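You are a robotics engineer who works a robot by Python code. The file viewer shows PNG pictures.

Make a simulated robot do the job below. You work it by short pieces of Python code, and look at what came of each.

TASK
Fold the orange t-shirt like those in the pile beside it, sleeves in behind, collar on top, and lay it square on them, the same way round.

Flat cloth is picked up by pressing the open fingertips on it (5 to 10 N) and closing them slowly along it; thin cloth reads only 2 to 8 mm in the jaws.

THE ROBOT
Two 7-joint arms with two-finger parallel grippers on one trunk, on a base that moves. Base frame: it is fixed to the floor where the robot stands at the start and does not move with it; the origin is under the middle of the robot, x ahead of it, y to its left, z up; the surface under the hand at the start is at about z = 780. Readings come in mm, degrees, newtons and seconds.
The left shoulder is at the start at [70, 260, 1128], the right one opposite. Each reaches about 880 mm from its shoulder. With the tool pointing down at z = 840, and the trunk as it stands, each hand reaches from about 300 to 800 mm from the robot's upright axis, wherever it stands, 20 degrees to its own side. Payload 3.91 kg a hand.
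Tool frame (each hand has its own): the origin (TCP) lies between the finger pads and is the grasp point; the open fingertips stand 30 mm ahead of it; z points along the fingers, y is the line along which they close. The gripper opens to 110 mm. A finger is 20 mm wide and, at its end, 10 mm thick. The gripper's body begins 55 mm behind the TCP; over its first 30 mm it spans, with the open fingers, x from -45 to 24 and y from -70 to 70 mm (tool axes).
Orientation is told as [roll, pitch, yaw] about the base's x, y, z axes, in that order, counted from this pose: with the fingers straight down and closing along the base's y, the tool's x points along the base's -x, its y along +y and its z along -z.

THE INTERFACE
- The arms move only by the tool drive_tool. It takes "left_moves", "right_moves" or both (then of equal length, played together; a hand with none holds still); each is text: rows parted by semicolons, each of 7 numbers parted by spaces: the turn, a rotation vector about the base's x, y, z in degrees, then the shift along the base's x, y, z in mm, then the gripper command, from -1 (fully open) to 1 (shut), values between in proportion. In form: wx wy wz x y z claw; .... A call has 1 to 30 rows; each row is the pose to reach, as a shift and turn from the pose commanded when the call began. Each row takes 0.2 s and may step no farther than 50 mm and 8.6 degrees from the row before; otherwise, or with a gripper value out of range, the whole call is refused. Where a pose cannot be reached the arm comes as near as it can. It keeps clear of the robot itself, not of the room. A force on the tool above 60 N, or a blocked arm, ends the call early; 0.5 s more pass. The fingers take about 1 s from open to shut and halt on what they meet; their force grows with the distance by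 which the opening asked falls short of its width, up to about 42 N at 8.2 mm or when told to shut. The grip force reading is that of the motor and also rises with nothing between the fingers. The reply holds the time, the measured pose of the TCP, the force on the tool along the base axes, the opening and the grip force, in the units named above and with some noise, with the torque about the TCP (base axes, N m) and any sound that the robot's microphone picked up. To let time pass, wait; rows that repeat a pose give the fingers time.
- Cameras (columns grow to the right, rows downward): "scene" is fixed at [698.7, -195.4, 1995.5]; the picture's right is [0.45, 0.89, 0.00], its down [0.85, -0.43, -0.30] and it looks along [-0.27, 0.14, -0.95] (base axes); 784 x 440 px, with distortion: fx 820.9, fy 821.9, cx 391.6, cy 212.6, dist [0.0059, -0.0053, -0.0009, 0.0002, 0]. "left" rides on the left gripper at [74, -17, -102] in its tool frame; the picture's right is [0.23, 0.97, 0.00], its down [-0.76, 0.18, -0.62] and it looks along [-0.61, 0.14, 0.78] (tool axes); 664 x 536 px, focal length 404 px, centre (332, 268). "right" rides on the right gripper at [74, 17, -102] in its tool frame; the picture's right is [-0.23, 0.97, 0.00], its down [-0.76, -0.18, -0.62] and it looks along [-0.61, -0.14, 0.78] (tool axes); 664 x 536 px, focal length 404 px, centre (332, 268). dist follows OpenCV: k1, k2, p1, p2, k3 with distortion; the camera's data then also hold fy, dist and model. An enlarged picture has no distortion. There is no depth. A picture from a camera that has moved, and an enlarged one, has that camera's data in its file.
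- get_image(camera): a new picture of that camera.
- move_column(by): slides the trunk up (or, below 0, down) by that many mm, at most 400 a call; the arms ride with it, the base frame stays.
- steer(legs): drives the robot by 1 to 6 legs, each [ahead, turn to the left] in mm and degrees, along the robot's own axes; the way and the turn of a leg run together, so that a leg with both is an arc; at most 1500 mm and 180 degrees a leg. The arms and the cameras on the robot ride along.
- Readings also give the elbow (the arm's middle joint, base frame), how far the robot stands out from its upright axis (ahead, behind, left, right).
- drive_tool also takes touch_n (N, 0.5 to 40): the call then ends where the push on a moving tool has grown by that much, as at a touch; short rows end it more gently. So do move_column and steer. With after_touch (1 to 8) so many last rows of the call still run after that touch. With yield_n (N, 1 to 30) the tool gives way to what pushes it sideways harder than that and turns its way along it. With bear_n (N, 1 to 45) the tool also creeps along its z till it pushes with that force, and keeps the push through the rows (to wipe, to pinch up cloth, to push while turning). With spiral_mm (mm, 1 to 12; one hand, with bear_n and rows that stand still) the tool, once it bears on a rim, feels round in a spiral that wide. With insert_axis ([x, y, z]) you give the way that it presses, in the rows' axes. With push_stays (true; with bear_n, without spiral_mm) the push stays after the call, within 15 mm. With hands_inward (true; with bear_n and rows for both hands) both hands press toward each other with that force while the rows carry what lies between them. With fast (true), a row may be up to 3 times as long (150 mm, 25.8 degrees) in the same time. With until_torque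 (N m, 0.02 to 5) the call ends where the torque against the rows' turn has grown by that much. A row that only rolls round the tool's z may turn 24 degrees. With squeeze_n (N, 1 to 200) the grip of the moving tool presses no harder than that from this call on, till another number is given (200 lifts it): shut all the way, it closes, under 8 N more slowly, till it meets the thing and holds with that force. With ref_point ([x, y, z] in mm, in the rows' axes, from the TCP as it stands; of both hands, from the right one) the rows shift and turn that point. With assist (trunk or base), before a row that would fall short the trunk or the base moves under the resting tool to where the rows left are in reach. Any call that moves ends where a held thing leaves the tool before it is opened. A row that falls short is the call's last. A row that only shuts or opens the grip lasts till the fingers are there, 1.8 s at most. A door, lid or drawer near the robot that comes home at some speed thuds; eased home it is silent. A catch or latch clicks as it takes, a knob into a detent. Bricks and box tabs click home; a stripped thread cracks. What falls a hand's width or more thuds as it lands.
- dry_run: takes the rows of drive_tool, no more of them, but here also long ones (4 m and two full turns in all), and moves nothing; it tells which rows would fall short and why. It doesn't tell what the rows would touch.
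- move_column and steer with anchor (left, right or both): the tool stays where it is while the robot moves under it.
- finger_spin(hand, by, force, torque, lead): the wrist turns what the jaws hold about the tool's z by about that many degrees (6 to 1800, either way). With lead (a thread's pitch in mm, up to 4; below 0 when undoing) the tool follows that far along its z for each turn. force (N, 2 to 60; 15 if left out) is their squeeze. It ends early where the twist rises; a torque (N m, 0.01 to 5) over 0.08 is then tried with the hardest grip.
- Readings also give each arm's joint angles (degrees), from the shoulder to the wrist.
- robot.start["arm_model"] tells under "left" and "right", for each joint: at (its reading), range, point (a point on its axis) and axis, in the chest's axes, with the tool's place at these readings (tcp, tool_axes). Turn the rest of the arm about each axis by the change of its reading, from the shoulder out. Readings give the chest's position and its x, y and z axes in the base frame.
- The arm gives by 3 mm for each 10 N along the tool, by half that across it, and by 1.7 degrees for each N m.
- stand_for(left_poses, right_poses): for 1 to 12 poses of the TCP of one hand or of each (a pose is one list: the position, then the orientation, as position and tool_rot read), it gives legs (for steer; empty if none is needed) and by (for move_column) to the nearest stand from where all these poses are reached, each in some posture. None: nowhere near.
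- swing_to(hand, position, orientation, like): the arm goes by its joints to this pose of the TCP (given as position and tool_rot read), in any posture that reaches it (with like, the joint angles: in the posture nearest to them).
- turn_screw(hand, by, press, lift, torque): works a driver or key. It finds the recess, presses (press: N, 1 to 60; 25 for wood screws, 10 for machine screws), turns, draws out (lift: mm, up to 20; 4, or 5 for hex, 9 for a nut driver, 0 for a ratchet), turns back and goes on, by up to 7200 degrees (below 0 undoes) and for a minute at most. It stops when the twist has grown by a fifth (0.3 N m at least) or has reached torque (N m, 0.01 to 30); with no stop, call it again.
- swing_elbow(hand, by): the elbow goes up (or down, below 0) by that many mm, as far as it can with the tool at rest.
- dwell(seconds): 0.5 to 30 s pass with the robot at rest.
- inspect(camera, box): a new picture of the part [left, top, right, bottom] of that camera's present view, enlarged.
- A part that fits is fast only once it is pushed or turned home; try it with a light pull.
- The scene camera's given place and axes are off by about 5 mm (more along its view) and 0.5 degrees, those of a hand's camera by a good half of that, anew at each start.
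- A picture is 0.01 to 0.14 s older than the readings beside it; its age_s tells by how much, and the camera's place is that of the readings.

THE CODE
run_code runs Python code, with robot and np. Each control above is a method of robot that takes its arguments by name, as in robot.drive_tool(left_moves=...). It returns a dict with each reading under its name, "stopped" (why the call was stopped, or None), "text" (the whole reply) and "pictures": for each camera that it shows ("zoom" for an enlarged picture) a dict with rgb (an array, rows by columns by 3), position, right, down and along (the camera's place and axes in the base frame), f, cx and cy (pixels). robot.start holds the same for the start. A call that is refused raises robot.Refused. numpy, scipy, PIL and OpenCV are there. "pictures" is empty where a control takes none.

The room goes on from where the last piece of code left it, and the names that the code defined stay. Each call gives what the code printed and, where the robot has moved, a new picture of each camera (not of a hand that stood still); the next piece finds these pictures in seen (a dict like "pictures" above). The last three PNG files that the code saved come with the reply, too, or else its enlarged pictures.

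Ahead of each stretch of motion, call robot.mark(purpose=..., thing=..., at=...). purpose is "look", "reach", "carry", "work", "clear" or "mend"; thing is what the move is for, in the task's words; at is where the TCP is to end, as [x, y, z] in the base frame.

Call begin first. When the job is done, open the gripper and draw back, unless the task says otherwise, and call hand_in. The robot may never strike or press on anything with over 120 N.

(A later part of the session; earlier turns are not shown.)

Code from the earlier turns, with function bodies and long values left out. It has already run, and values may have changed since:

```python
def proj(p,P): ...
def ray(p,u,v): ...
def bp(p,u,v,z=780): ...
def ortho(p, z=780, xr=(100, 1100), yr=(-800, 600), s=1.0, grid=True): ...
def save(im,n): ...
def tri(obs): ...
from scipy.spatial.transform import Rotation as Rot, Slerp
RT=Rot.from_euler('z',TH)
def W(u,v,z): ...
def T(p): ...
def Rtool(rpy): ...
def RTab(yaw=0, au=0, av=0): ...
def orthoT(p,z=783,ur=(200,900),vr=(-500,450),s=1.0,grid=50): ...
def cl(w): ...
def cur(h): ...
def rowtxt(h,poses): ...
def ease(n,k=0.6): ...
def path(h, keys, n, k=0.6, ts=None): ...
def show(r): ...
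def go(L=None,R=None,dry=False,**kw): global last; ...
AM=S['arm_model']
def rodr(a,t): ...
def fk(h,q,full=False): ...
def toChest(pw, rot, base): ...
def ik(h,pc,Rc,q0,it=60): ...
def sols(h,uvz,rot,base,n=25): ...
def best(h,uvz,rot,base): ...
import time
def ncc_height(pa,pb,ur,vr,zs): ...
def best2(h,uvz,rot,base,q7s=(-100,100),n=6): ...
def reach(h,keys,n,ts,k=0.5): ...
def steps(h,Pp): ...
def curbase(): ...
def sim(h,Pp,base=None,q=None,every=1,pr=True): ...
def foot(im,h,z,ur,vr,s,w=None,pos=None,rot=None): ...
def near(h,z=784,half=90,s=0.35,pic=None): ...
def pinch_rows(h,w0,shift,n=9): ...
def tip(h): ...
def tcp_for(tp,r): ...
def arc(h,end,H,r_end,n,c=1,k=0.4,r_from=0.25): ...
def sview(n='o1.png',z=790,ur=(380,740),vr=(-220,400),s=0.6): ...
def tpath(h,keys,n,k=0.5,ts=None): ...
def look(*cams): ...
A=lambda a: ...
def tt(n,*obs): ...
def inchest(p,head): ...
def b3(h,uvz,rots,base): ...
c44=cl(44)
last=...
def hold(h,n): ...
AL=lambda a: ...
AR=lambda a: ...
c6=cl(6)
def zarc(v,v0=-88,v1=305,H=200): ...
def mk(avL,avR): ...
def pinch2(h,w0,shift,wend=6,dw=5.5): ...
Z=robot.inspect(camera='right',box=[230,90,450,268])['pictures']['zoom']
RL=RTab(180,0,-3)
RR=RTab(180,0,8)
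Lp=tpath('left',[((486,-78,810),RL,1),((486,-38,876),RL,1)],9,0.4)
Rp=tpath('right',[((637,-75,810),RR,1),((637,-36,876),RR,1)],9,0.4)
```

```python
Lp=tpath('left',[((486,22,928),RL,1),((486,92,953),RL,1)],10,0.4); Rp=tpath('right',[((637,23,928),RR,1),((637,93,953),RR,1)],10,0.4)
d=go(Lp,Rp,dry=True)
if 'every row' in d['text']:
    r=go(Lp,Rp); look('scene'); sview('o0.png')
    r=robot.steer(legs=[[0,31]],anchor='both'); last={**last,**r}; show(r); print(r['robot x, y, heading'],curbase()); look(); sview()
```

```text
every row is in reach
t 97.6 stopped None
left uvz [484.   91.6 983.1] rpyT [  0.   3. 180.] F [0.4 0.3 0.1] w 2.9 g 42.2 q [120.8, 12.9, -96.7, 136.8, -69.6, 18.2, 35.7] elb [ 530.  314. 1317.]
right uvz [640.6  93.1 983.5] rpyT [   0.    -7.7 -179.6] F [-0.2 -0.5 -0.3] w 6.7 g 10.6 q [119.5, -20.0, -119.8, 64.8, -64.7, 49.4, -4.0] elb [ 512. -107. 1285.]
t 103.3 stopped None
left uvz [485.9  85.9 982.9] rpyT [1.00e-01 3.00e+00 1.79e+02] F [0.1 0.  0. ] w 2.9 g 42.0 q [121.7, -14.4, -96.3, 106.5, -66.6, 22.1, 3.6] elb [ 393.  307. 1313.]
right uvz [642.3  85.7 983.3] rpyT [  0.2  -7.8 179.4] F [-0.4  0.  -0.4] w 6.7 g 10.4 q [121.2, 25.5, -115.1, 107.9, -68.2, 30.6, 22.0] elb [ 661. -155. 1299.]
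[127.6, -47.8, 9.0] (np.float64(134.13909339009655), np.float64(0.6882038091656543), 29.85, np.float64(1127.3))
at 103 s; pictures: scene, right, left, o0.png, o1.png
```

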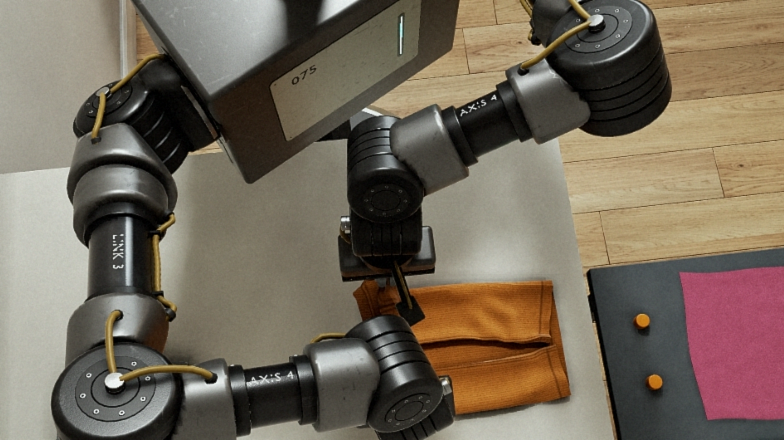

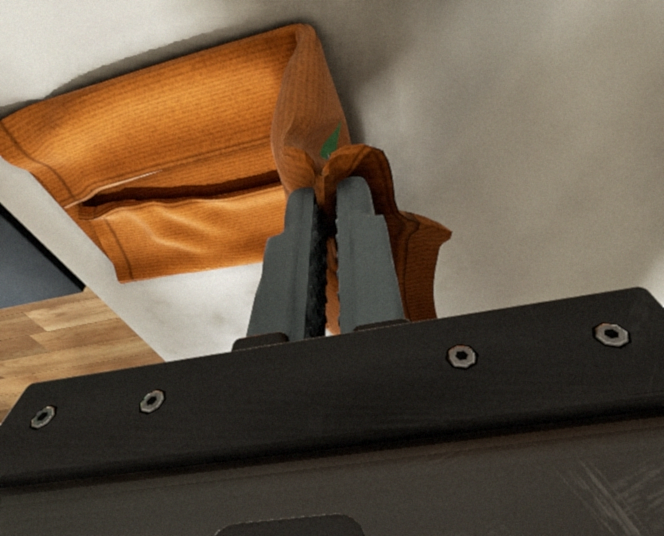

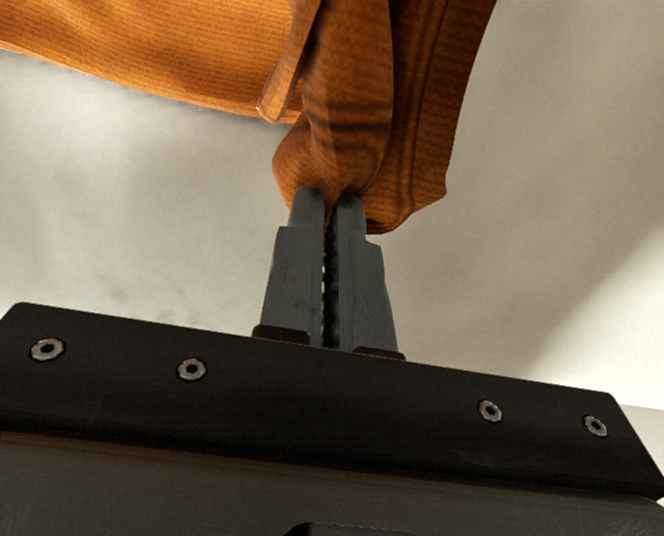

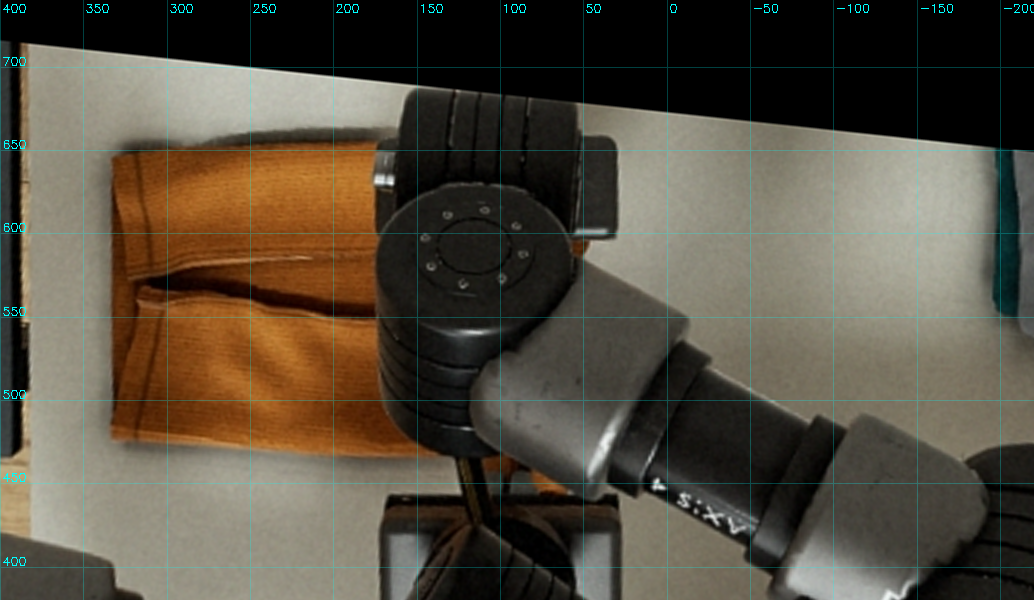

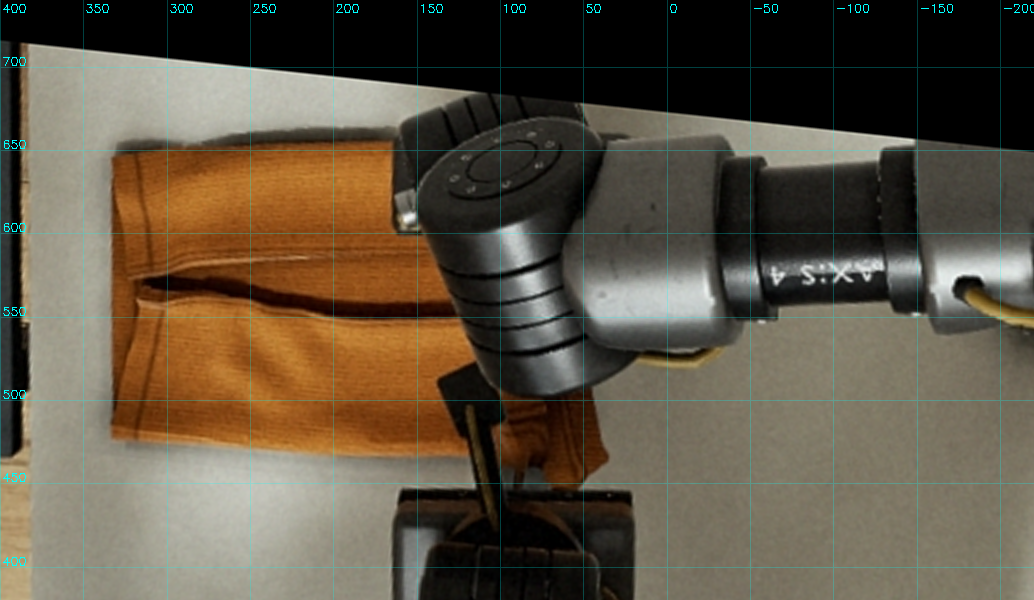

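```python
print('foot',T(bp(seen['right'],305,25,790)))
def mk2(au):
    Lp=tpath('left',[((486,176,912),RTab(180,au*0.5,-3),1),((486,248,846),RTab(180,au,-3),1)],14,0.4)
    Rp=tpath('right',[((637,177,912),RTab(180,au*0.5,8),1),((637,250,846),RTab(180,au,8),1)],14,0.4)
    return Lp,Rp
for au in (-22,-15,-8):
    Lp,Rp=mk2(au); d=go(Lp,Rp,dry=True)
    if 'every row' in d['text']:
        r=go(Lp,Rp); look(); sview(ur=(420,720),vr=(0,400),s=0.45); break
```

```text
foot [656.81211778  92.91733969 790.        ]
right hand would fall short: row 13, 14 (row 13: joint 2, 3 at its end (1 is at the shoulder); short by 10.0 mm and 1.0 degrees; no clear posture reaches the last pose from here; it does with the base 100.0 mm ahead and 0.0 to the left and the trunk moved by -300.0; it does with the tool turned by [14.0, -5.0, -2.0] degrees about the base axes; with assist the robot looks for a place from which the rows are in reach)
every row is in reach
t 106.6 stopped None
left uvz [484.4 256.7 874.6] rpyT [  15.     2.8 -180. ] F [ 0.3 -1.1  0.2] w 2.9 g 41.9 q [103.4, 16.2, -108.9, 114.8, -55.9, 8.5, -21.0] elb [ 342.  510. 1205.]
right uvz [640.3 257.8 874.7] rpyT [ 15.   -7.9 180. ] F [-0.  -0.2 -0.2] w 6.4 g 10.0 q [104.5, -18.7, -138.4, 50.6, -72.2, 53.1, 2.2] elb [ 554.  105. 1194.]
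at 107 s; pictures: scene, right, left, o1.png
```

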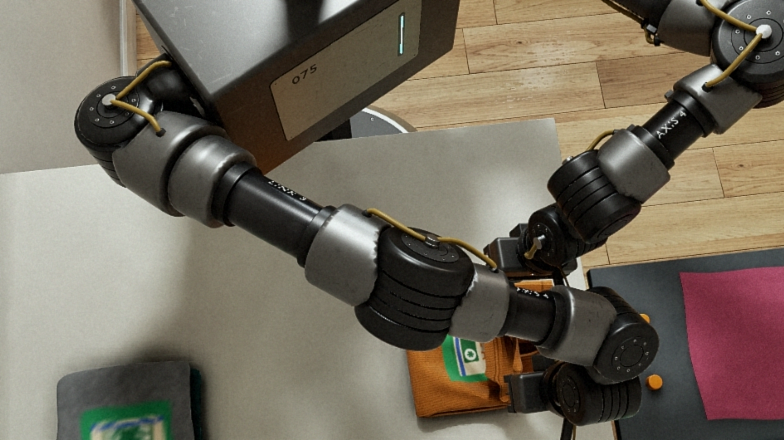

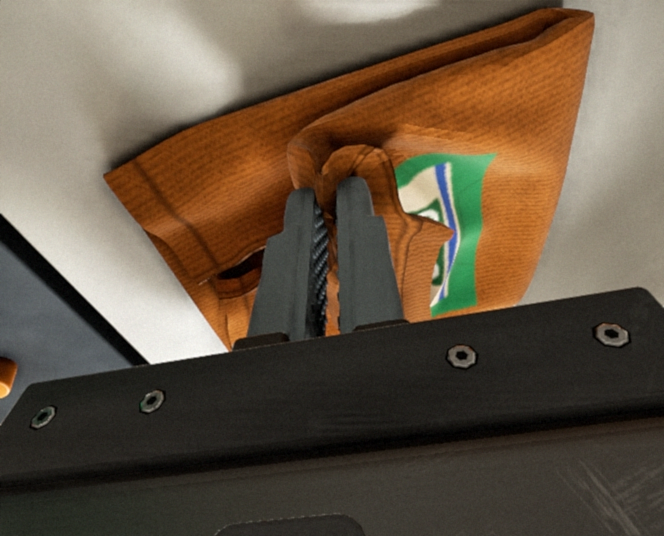

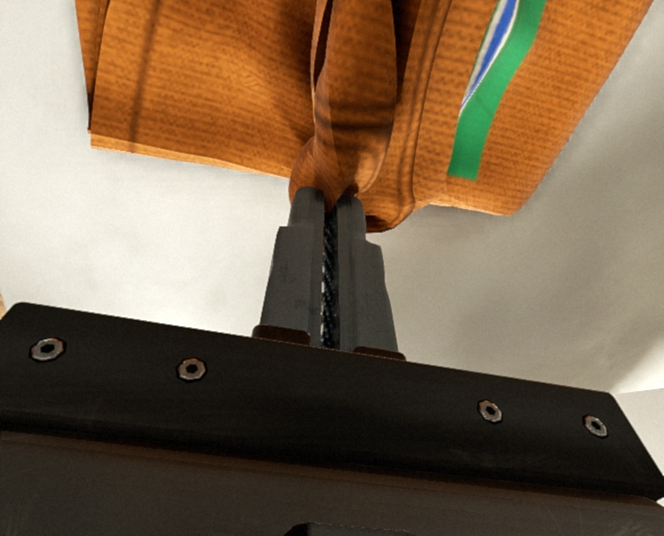

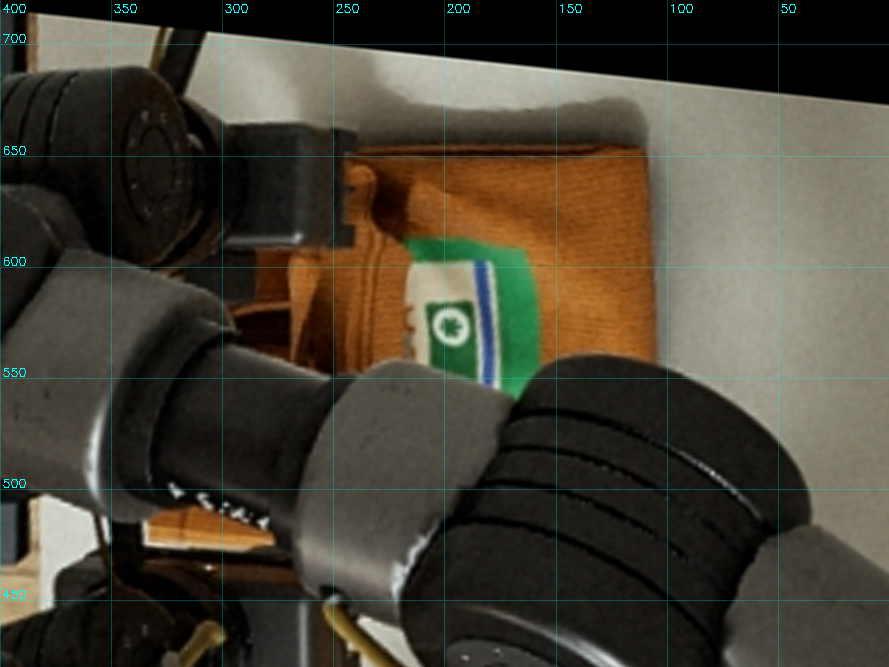

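```python
Lp=tpath('left',[((486,256,817),RTab(180,-15,-3),1),((486,259,817),RTab(180,-15,-3),cl(36)),((486,268,852),RTab(180,-4,-3),cl(44))],14,0.2,[0,0.36,0.65,1])
Rp=tpath('right',[((637,257,817),RTab(180,-14,8),1),((637,260,817),RTab(180,-14,8),cl(36)),((637,269,852),RTab(180,-4,8),cl(44))],14,0.2,[0,0.36,0.65,1])
d=go(Lp,Rp,dry=True)
if 'every row' in d['text']:
    robot.mark(purpose='clear',thing='orange t-shirt, shoulders',at=[float(x) for x in Rp[-1][0]])
    r=go(Lp,Rp); look(); sview(ur=(420,720),vr=(0,400),s=0.45)
```

```text
every row is in reach
t 113.7 stopped None
left uvz [484.5 269.4 882. ] rpyT [  4.1   3.5 180. ] F [-0.4 -0.4  0.3] w 42.9 g 0.0 q [107.3, 11.0, -110.0, 115.8, -62.9, 6.0, -16.1] elb [ 358.  480. 1230.]
right uvz [642.3 271.5 881.7] rpyT [  3.9  -7.9 180. ] F [-0.3 -0.3 -0.6] w 42.6 g 0.1 q [104.9, -8.0, -123.0, 61.7, -67.8, 37.7, 10.0] elb [ 600.   59. 1208.]
at 114 s; pictures: scene, right, left, o1.png
```

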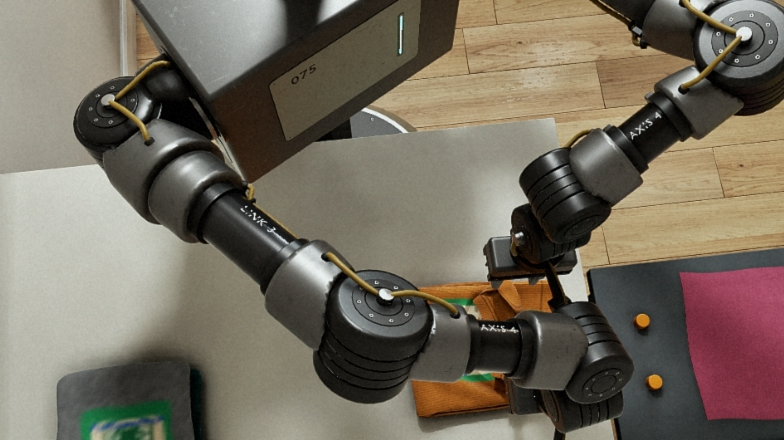

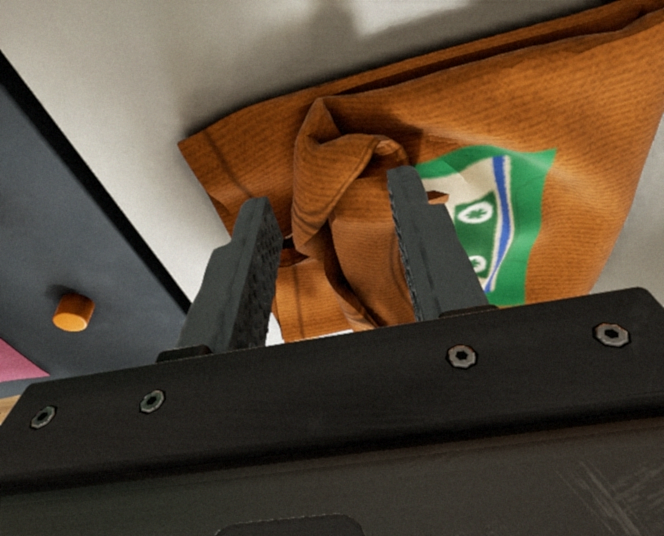

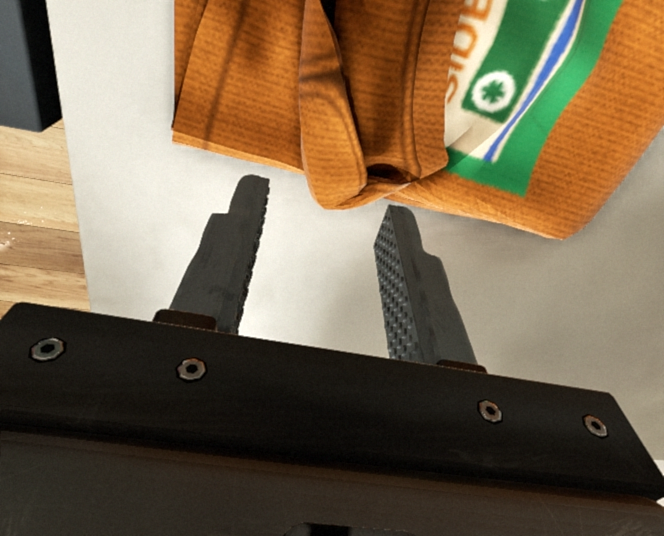

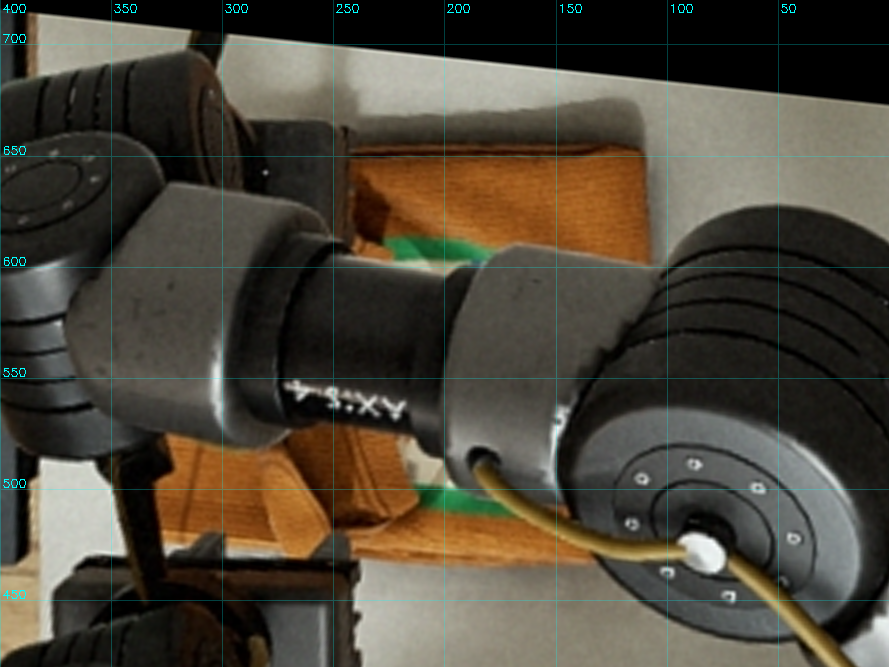

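```python
ZL=robot.inspect(camera='left',box=[280,0,600,258])['pictures']['zoom']; save(ZL['rgb'],'z1.png')
ZR=robot.inspect(camera='right',box=[270,80,590,338])['pictures']['zoom']; save(ZR['rgb'],'z2.png')
ZS=robot.inspect(camera='scene',box=[425,262,556,336])['pictures']['zoom']; save(ZS['rgb'],'z3.png')
print(ncc_height(seen['left'],seen['right'],(510,560),(165,200),range(795,830,3)))
```

```text
[(795, 0.352), (798, 0.522), (801, 0.744), (804, 0.72), (807, 0.581), (810, 0.458), (813, 0.365), (816, 0.373), (819, 0.421), (822, 0.465), (825, 0.501), (828, 0.529)]
at 114 s; pictures: z1.png, z2.png, z3.png
```

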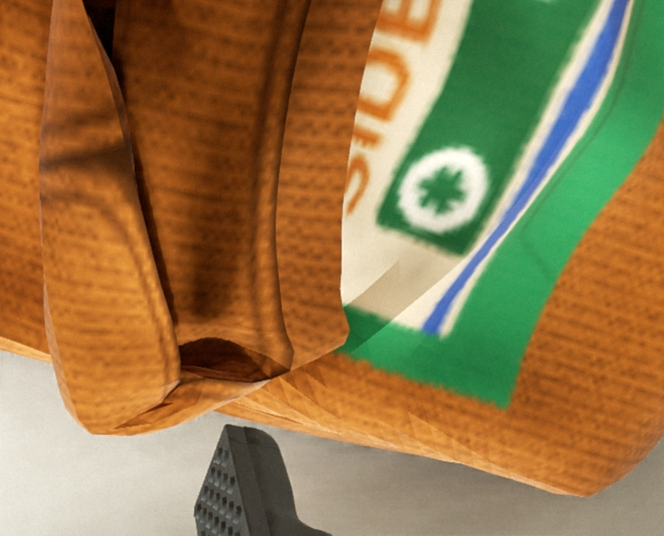

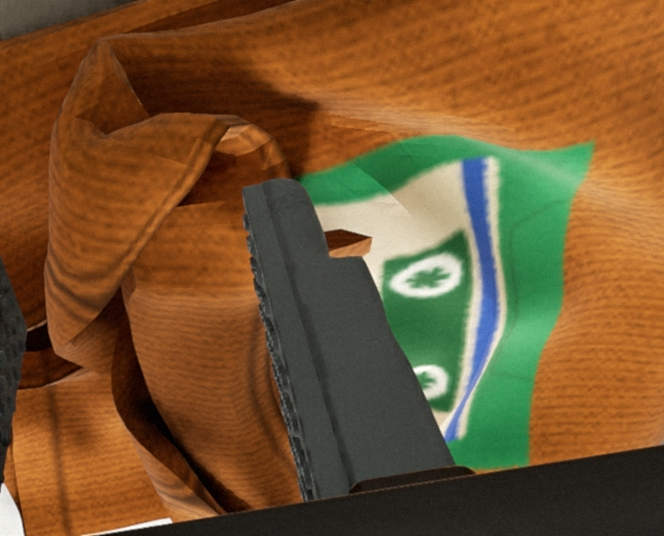

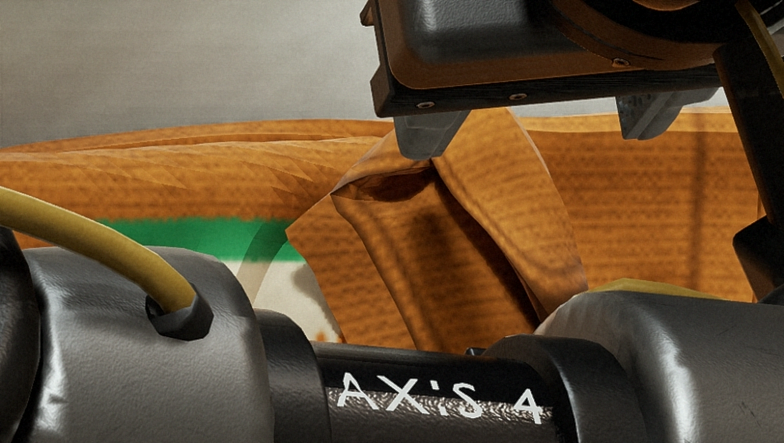

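```python
tt('clover near',(ZL,444,190),(ZR,430,380))
tt('green corner near',(ZL,507,408),(ZR,527,466))
tt('blue end near',(ZL,433,333),(ZR,452,440))
tt('collar tip near',(ZL,348,340),(ZS,285,230))
tt('neck base near',(ZL,290,372),(ZS,330,194))
for z in (805,812,820): print(z,'far tip',np.round(T(bp(ZR,372,243,z))),'clover far',np.round(T(bp(ZR,427,275,z))),'green far',np.round(T(bp(ZR,595,142,z))),'near tip',np.round(T(bp(ZL,348,340,z))),'far corner',np.round(T(bp(ZR,240,120,z))))
```

```text
clover near [529.9 195.4 799.8] [array([7.9, 3.4]), array([-6.2, -1.2])]
green corner near [488.5 164.1 810.5] [array([1.2, 0.6]), array([-1. , -0.3])]
blue end near [500.3 186.5 802.6] [array([1.2, 0.6]), array([-1. , -0.2])]
collar tip near [497.9 209.8 809.6] [array([ 1.8, -3.4]), array([ 0.5, -3.3])]
neck base near [490.2 221.8 813.6] [array([ 3.8, -6.3]), array([ 1.4, -6.4])]
805 far tip [591. 212. 805.] clover far [576. 198. 805.] green far [605. 159. 805.] near tip [496. 208. 805.] far corner [634. 241. 805.]
812 far tip [597. 214. 812.] clover far [583. 200. 812.] green far [610. 163. 812.] near tip [498. 211. 812.] far corner [638. 242. 812.]
820 far tip [604. 216. 820.] clover far [590. 203. 820.] green far [616. 168. 820.] near tip [500. 215. 820.] far corner [642. 242. 820.]
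at 114 s; pictures: none, as the robot has not moved
```

```python
RL2=RTab(180,0,-14); RR2=RTab(180,0,10); RR3=RTab(180,4,7)
Lp=tpath('left',[((498,205,846),RTab(180,0,-11),c6),((503,187,812),RL2,c6),((503,205,805.5),RL2,c6),((502,265,806),RL2,c6)],20,0.3,[0,0.34,0.56,0.7,1])
Rp=tpath('right',[((620,207,846),RR2,c6),((612,190,812),RR2,c6),((612,208,806),RR2,c6),((614,268,806),RR2,c6)],20,0.3,[0,0.34,0.56,0.7,1])
ext=lambda Pp,tp,r:Pp+[(tcp_for(tp,r),r,c6)]
go(ext(Lp,(500,335,805),RL2),ext(Rp,(616,335,805),RR3),dry=True)
d=go(Lp,Rp,dry=True)
if 'every row' in d['text']:
    robot.mark(purpose='work',thing='orange t-shirt, smooth collar',at=[float(x) for x in W(620,335,835)])
    r=go(Lp,Rp); look(); sview(ur=(420,720),vr=(0,400),s=0.45)
```

```text
every row is in reach
every row is in reach
t 118.2 stopped None
left uvz [495.  264.6 835.2] rpyT [  0.2  13.5 180. ] F [-0.  -0.8  0.7] w 5.8 g 0.1 q [103.4, 7.5, -115.4, 118.8, -60.2, -12.4, -11.8] elb [ 376.  465. 1202.]
right uvz [619.  267.8 835.4] rpyT [  0.2 -10.2 180. ] F [-0.5  0.  -0.4] w 6.1 g 0.1 q [99.8, -3.3, -118.6, 69.7, -62.9, 28.9, 15.6] elb [ 623.   39. 1177.]
at 118 s; pictures: scene, right, left, o1.png
```

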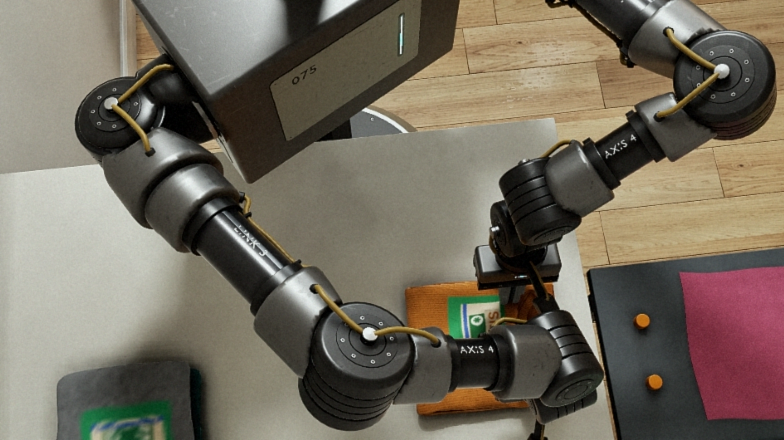

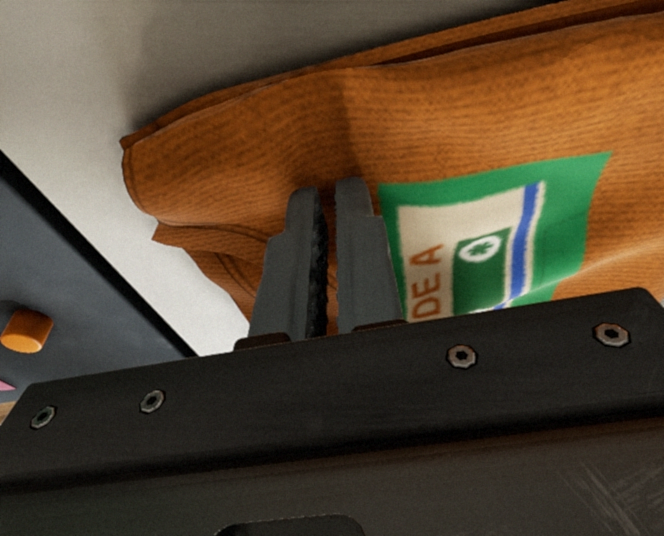

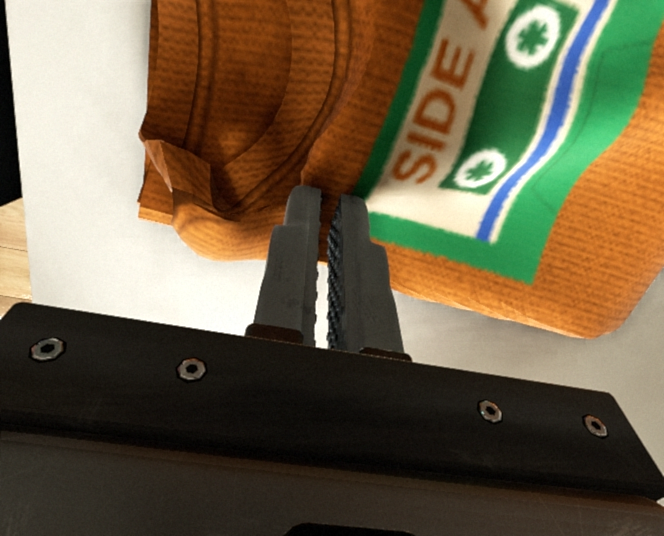

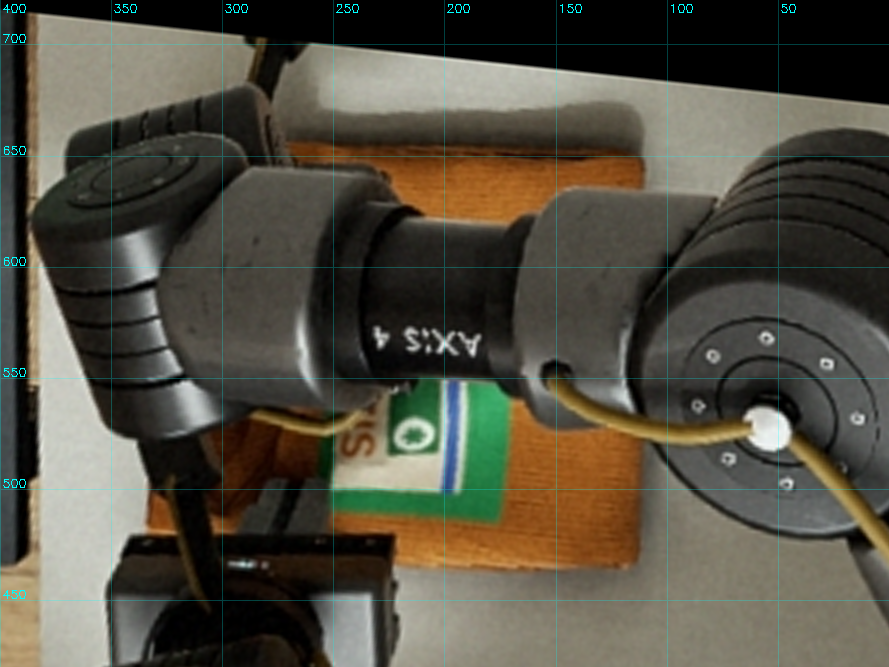

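```python
Lp=tpath('left',[((499,295,807),RL2,c6),((497,345,803),RL2,c6)],10,0.3)
Rp=tpath('right',[((620,268,830),RR2,c6),((640,215,885),RR2,cl(40))],10,0.3)
d=go(Lp,Rp,dry=True)
if 'every row' in d['text']:
    r=go(Lp,Rp); look(); sview(ur=(420,720),vr=(0,400),s=0.45)
```

```text
every row is in reach
t 121.1 stopped None
left uvz [489.5 345.4 832.4] rpyT [ -0.3  14.  179.9] F [-0.  -0.5  0.6] w 5.8 g 0.0 q [103.1, 19.7, -117.7, 118.3, -58.3, -12.6, -24.9] elb [ 325.  528. 1196.]
right uvz [645.2 214.7 915.1] rpyT [ -0.4  -9.9 180. ] F [-0.2 -0.1 -0.3] w 40.0 g 0.0 q [108.3, 7.0, -114.4, 81.2, -67.6, 30.8, 15.2] elb [ 649.  -25. 1234.]
at 121 s; pictures: scene, right, left, o1.png
```

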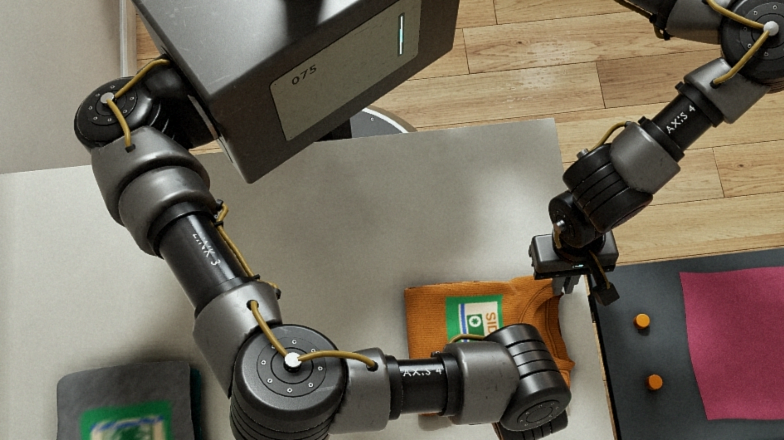

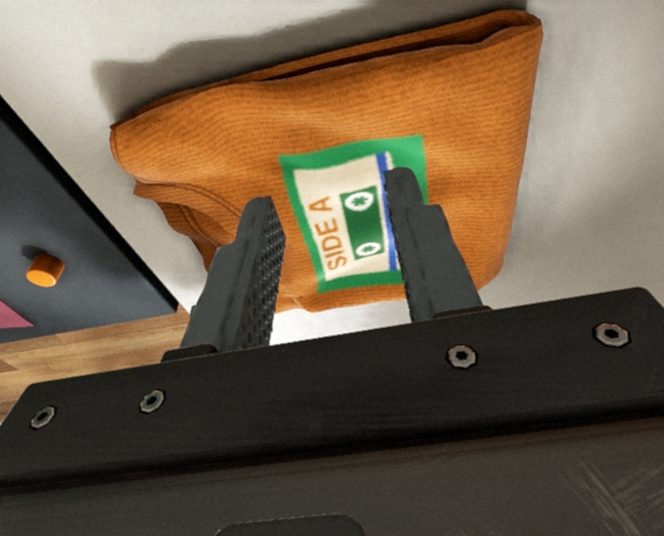

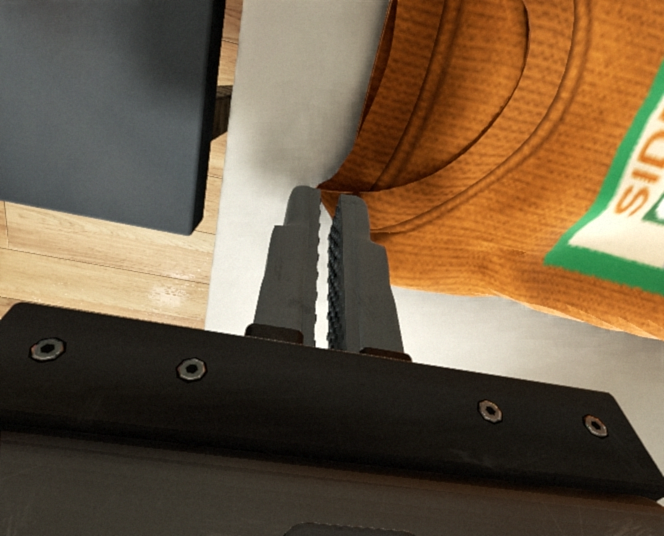

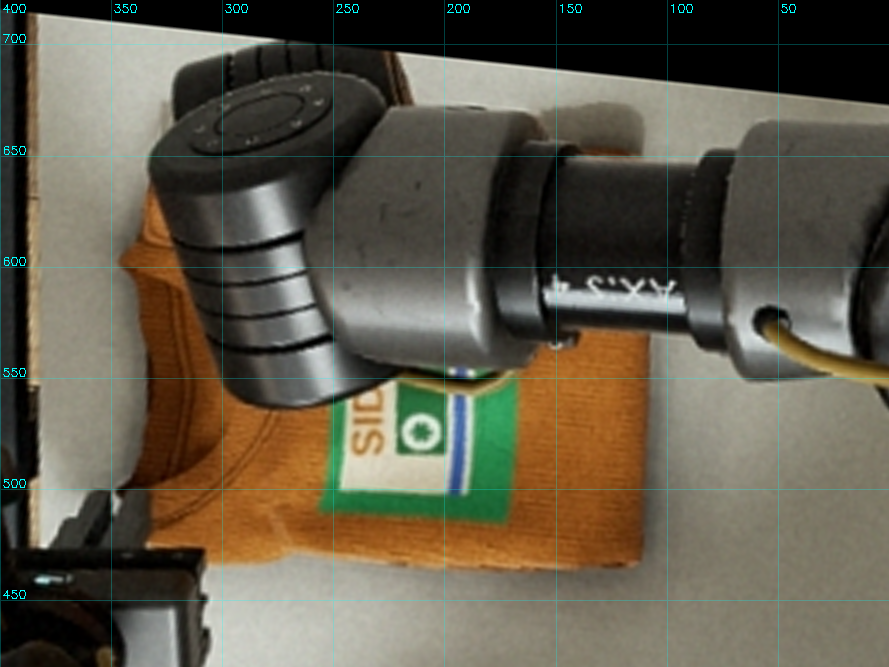

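```python
def RP(lean,av):
    # pose at the pile: picked up with RTab(180,0,lean), turned by -90, then tilted about v
    return RT*Rot.from_euler('y',av,degrees=True)*Rot.from_euler('z',-90,degrees=True)*RT.inv()*RTab(180,0,lean)
def ev(B,leanL=-17,leanR=0,avh=-25,avl=-20):
    o=[]
    for h,v,lean in (('left',-234,leanL),('right',-360,leanR)):
        for u,z,av in ((770,1050,avh),(660,950,(avh+avl)/2),(550,835,avl)):
            r=RP(lean,av); m,el=b3(h,T(tcp_for((u,v,z),r)),[r],B)[0]; o.append((int(m),int(el[1])) if h=='right' else int(m))
    return o
t0=time.time()
for ub,vb in ((134,0),(80,0),(20,0),(134,60),(80,60),(80,-60)):
    for hd in (-10,-20,-30,-40):
        print((ub,vb,hd),ev((ub,vb,hd,1128)))
print(time.time()-t0)
```

```text
(134, 0, -10) [7, 11, 4, (19, -447), (17, -510), (11, -570)]
(134, 0, -20) [20, 19, 13, (21, -410), (22, -488), (20, -558)]
(134, 0, -30) [22, 26, 17, (14, -357), (26, -460), (21, -539)]
(134, 0, -40) [20, 23, 15, (-15, -327), (20, -442), (24, -487)]
(80, 0, -10) [-1, 11, 8, (17, -405), (18, -488), (19, -556)]
(80, 0, -20) [20, 20, 18, (16, -338), (22, -461), (21, -539)]
(80, 0, -30) [17, 22, 22, (-11, -295), (25, -425), (22, -515)]
(80, 0, -40) [16, 20, 20, (-49, -335), (10, -382), (24, -483)]
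(20, 0, -10) [-21, 8, 9, (9, -305), (18, -455), (21, -534)]
(20, 0, -20) [12, 24, 22, (-25, -328), (21, -419), (22, -512)]
(20, 0, -30) [22, 20, 20, (-49, -297), (14, -366), (24, -481)]
(20, 0, -40) [16, 16, 17, (-94, -335), (-20, -340), (18, -436)]
(134, 60, -10) [-30, 2, -10, (15, -412), (15, -506), (16, -546)]
(134, 60, -20) [11, 13, 6, (18, -373), (19, -457), (22, -530)]
(134, 60, -30) [20, 22, 12, (15, -314), (23, -426), (24, -507)]
(134, 60, -40) [19, 24, 20, (-12, -278), (22, -385), (25, -477)]
(80, 60, -10) [-54, -3, 2, (14, -377), (17, -479), (22, -528)]
(80, 60, -20) [6, 14, 10, (15, -286), (19, -428), (24, -509)]
(80, 60, -30) [20, 21, 17, (-26, -264), (22, -389), (25, -482)]
(80, 60, -40) [14, 20, 20, (-48, -281), (11, -333), (26, -446)]
(80, -60, -10) [15, 21, 16, (20, -436), (21, -512), (17, -572)]
(80, -60, -20) [21, 24, 21, (17, -383), (25, -488), (20, -531)]
(80, -60, -30) [18, 22, 19, (-10, -348), (20, -455), (24, -514)]
(80, -60, -40) [16, 20, 9, (-63, -388), (6, -418), (21, -512)]
1.204331636428833
at 121 s; pictures: none, as the robot has not moved
```

```python
def ev1(h,v,lean,u,z,avs,B):
    o=[]
    for av in avs:
        r=RP(lean,av); m,el=b3(h,T(tcp_for((u,v,z),r)),[r],B)[0]; o.append((int(m),int(el[1]),av))
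    return o
t0=time.time()
for B3 in ((134,0,-20),(134,0,-30),(134,0,-40),(80,0,-30),(40,0,-25),(0,0,-20),(40,60,-25),(75,90,-35),(40,110,-25),(-30,0,-15),(0,50,-20)):
    B=B3+(1128,)
    print(B3,'R hi',ev1('right',-360,0,775,1020,(-30,-50,-70),B),'R lo',ev1('right',-360,0,555,830,(10,0,-15),B))
    print('      L hi',[x[0] for x in ev1('left',-234,-17,775,1020,(-30,-50,-70),B)],'L lo',[x[0] for x in ev1('left',-234,-17,555,830,(10,0,-15),B)],' | L alone hi',[x[0] for x in ev1('left',-297,0,775,1020,(0,-15,-30),B)],'lo',[x[0] for x in ev1('left',-297,0,555,830,(0,-15,-30),B)])
print(time.time()-t0)
```

```text
(134, 0, -20) R hi [(23, -436, -30), (33, -519, -50), (39, -564, -70)] R lo [(16, -460, 10), (17, -488, 0), (18, -548, -15)]
      L hi [21, 19, 8] L lo [25, 23, 17]  | L alone hi [-49, -37, -22] lo [-6, -16, -38]
(134, 0, -30) R hi [(21, -401, -30), (35, -488, -50), (44, -538, -70)] R lo [(17, -424, 10), (20, -460, 0), (21, -499, -15)]
      L hi [20, 16, 7] L lo [29, 28, 21]  | L alone hi [-38, -1, 8] lo [12, 7, -7]
(134, 0, -40) R hi [(-1, -331, -30), (21, -451, -50), (30, -502, -70)] R lo [(7, -374, 10), (16, -423, 0), (24, -472, -15)]
      L hi [18, 13, 2] L lo [26, 22, 17]  | L alone hi [-4, 6, 10] lo [23, 15, 5]
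(80, 0, -30) R hi [(4, -310, -30), (28, -451, -50), (37, -505, -70)] R lo [(11, -373, 10), (19, -425, 0), (22, -476, -15)]
      L hi [20, 19, 12] L lo [26, 25, 23]  | L alone hi [-71, -30, 5] lo [13, 10, 4]
(40, 0, -25) R hi [(-10, -320, -30), (29, -436, -50), (40, -495, -70)] R lo [(7, -355, 10), (17, -414, 0), (21, -469, -15)]
      L hi [26, 24, 12] L lo [27, 26, 23]  | L alone hi [-107, -59, -24] lo [4, 4, 2]
(0, 0, -20) R hi [(-24, -322, -30), (30, -416, -50), (42, -483, -70)] R lo [(3, -311, 10), (14, -400, 0), (20, -482, -15)]
      L hi [13, 20, 9] L lo [23, 25, 24]  | L alone hi [-134, -81, -56] lo [-28, -12, -9]
(40, 60, -25) R hi [(-19, -293, -30), (32, -394, -50), (44, -456, -70)] R lo [(5, -296, 10), (13, -376, 0), (22, -457, -15)]
      L hi [15, 18, 10] L lo [23, 23, 20]  | L alone hi [-122, -76, -56] lo [-36, -22, -26]
(75, 90, -35) R hi [(-33, -256, -30), (20, -339, -50), (34, -414, -70)] R lo [(-14, -258, 10), (12, -340, 0), (23, -421, -15)]
      L hi [22, 22, 9] L lo [27, 25, 21]  | L alone hi [-103, -60, -28] lo [2, 2, -9]
(40, 110, -25) R hi [(-28, -251, -30), (33, -349, -50), (46, -417, -70)] R lo [(-7, -260, 10), (12, -348, 0), (23, -422, -15)]
      L hi [-3, 8, 4] L lo [12, 14, 12]  | L alone hi [-167, -103, -88] lo [-83, -55, -55]
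(-30, 0, -15) R hi [(-29, -303, -30), (33, -406, -50), (46, -478, -70)] R lo [(-2, -316, 10), (12, -394, 0), (20, -478, -15)]
      L hi [-23, 9, 5] L lo [10, 15, 16]  | L alone hi [-171, -112, -91] lo [-58, -37, -30]
(0, 50, -20) R hi [(-29, -280, -30), (33, -379, -50), (45, -451, -70)] R lo [(-5, -290, 10), (11, -378, 0), (22, -454, -15)]
      L hi [-11, 10, 6] L lo [13, 15, 15]  | L alone hi [-152, -106, -86] lo [-58, -43, -38]
2.645545244216919
at 121 s; pictures: none, as the robot has not moved
```

```python
c48=cl(48); GL=RTab(180,3,-13); GR=RTab(180,3,4)
Lp=tpath('left',[((496,340,838),RL2,cl(12)),((494,220,872),RL2,c48),((495,125,836),GL,c48)],16,0.4,[0,0.2,0.6,1])
Rp=tpath('right',[((636,190,885),RR2,cl(44)),((626,135,868),GR,c48),((622,124,836),GR,c48)],16,0.4,[0,0.2,0.65,1])
d=go(Lp,Rp,dry=True)
if 'every row' in d['text']:
    robot.mark(purpose='reach',thing='folded orange t-shirt, crease end',at=[float(x) for x in W(624,123,818)])
    r=go(Lp,Rp); look(); sview(ur=(420,720),vr=(0,400),s=0.45); save(np.hstack([near('left',798),near('right',798)]),'o2.png')
```

```text
every row is in reach
t 124.8 stopped None
left uvz [488.  122.7 865.1] rpyT [  -3.1   13.2 -179.8] F [ 0.1 -0.2  0.5] w 49.0 g 0.1 q [109.2, -16.2, -108.4, 115.0, -66.3, -5.4, 10.5] elb [ 425.  314. 1235.]
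right uvz [624.  122.7 865.1] rpyT [  -2.5   -4.3 -179.8] F [-0.4  0.  -0.2] w 49.0 g 0.1 q [105.7, 20.9, -114.3, 108.3, -63.8, 10.9, 26.3] elb [ 685. -107. 1213.]
at 125 s; pictures: scene, right, left, o1.png, o2.png
```

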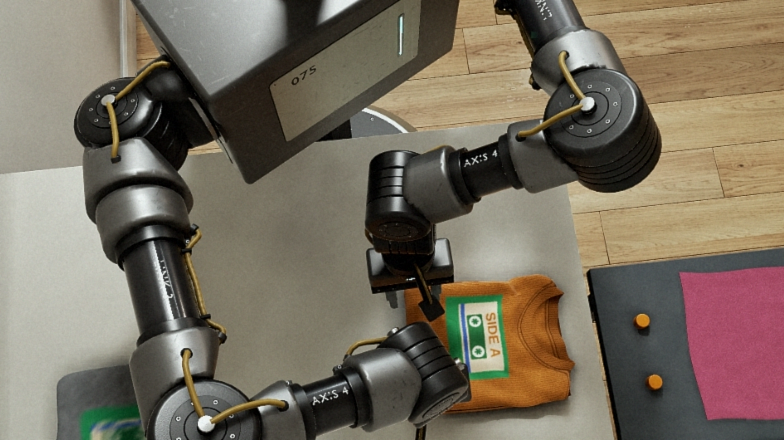

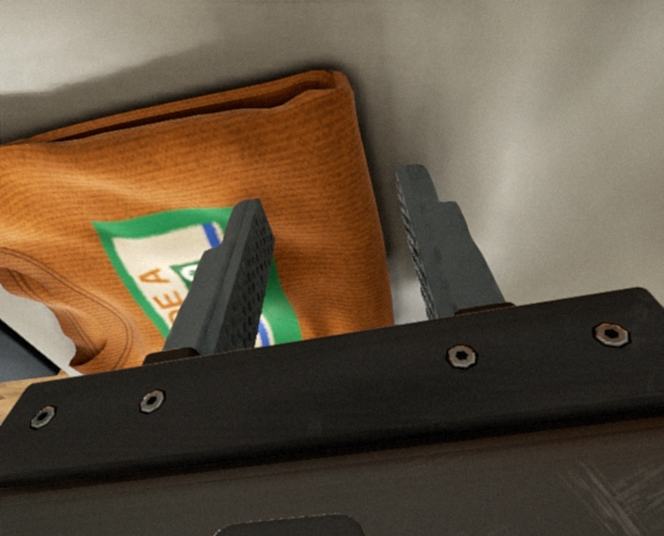

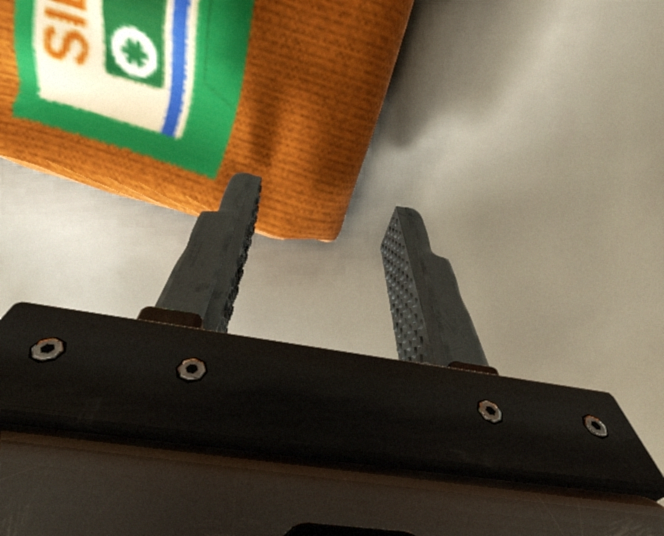

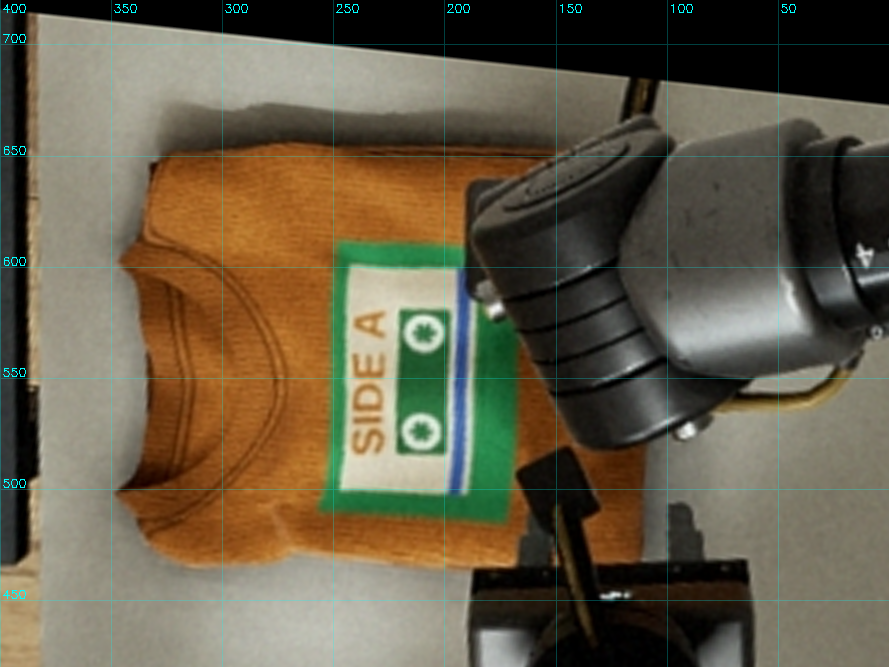

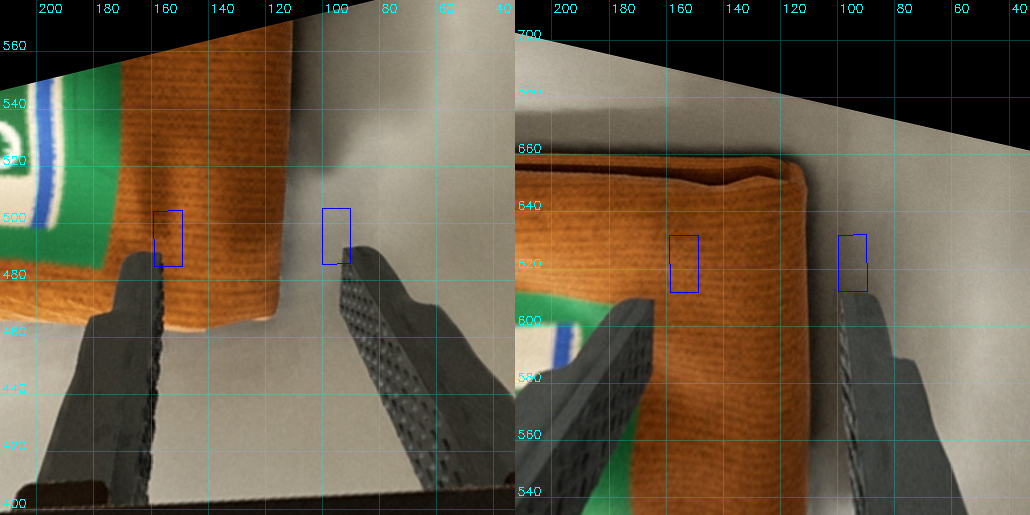

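```python
def RPp(h,av,yaw=-90):
    g={'left':RTab(180,0,-13),'right':RTab(180,0,4)}[h]
    return RT*Rot.from_euler('y',av,degrees=True)*Rot.from_euler('z',yaw,degrees=True)*RT.inv()*g
VP={'left':-297+63.5,'right':-297-63.5}
def rebase(pose,Bfrom,Bto):
    p,r,c=pose; D=Rot.from_euler('z',Bto[2]-Bfrom[2],degrees=True)
    return (D.apply(p-W(Bfrom[0],Bfrom[1],0))+W(Bto[0],Bto[1],0),D*r,c)
def lay(h,keys,n=6):
    ks=np.array(keys,float); out=[]
    for a,b in zip(ks[:-1],ks[1:]):
        for t in np.arange(n)/n:
            u,z,av=a+(b-a)*t; r=RPp(h,av); out.append((tcp_for((u,VP[h],z),r),r,1))
    u,z,av=ks[-1]; r=RPp(h,av); out.append((tcp_for((u,VP[h],z),r),r,1)); return out
keys=[(640,1075,-10),(790,1050,-42),(785,1015,-42),(720,985,-32),(640,915,-14),(572,830,2)]
Bc=curbase()
for Bf in ((85,25,-33,1127),(70,30,-35,1127),(60,35,-32,1127),(100,15,-38,1127)):
    print(Bf)
    for h in ('left','right'):
        Pp=lay(h,keys); c0=rebase(Pp[0],Bf,Bc)
        pre=path(h,[(W(495 if h=='left' else 622,280,1030),RTab(180,0,-13 if h=='left' else 4),1),c0],12)
        o1=sim(h,pre,pr=False); o=sim(h,Pp,base=Bf,q=o1[-1][1],pr=False)
        rg=np.array(AM[h]['range'])
        print('  ',h,'carry now',np.round(T(c0[0])),'err',round(max(x[0] for x in o1)),[round(x[0]) for x in o[::6]],'margin',[int(np.minimum(x[1]-rg[:,0],rg[:,1]-x[1]).min()) for x in o[::6]],'elbow v',[int(x[2][1]) for x in o[::3]])
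```

```text
(85, 25, -33, 1127)
   left carry now [ 609.  375. 1104.] err 0 [0, 0, 0, 0, 0, 0] margin [15, 20, 19, 21, 24, 30] elbow v [75, 67, 56, 53, 50, 51, 52, 52, 53, 51, 49]
   right carry now [ 730.  313. 1104.] err 0 [0, 0, 7, 19, 19, 35] margin [5, 2, 2, 2, 2, 2] elbow v [-298, -296, -280, -278, -279, -278, -278, -279, -283, -288, -291]
(70, 30, -35, 1127)
   left carry now [ 607.  403. 1104.] err 0 [0, 0, 0, 0, 0, 0] margin [15, 19, 18, 21, 24, 29] elbow v [74, 67, 56, 54, 51, 52, 53, 54, 54, 52, 50]
   right carry now [ 730.  345. 1104.] err 12 [12, 1, 0, 0, 0, 0] margin [2, 2, 5, 14, 14, 6] elbow v [-281, -288, -298, -303, -313, -342, -359, -362, -361, -357, -349]
(60, 35, -32, 1127)
   left carry now [ 636.  384. 1104.] err 0 [0, 0, 0, 0, 0, 0] margin [16, 17, 17, 22, 26, 29] elbow v [71, 64, 54, 52, 50, 53, 55, 56, 58, 56, 55]
   right carry now [ 756.  320. 1104.] err 13 [13, 0, 0, 11, 6, 5] margin [2, 4, 4, 2, 2, 2] elbow v [-308, -298, -294, -291, -285, -269, -268, -268, -269, -272, -276]
(100, 15, -38, 1127)
   left carry now [ 560.  405. 1104.] err 0 [0, 0, 0, 0, 0, 0] margin [13, 17, 18, 17, 21, 29] elbow v [75, 67, 55, 51, 47, 46, 44, 43, 42, 39, 36]
   right carry now [ 686.  354. 1104.] err 0 [0, 0, 0, 0, 0, 0] margin [2, 2, 7, 16, 12, 5] elbow v [-300, -310, -310, -324, -342, -374, -395, -398, -397, -392, -382]
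at 125 s; pictures: none, as the robot has not moved
```

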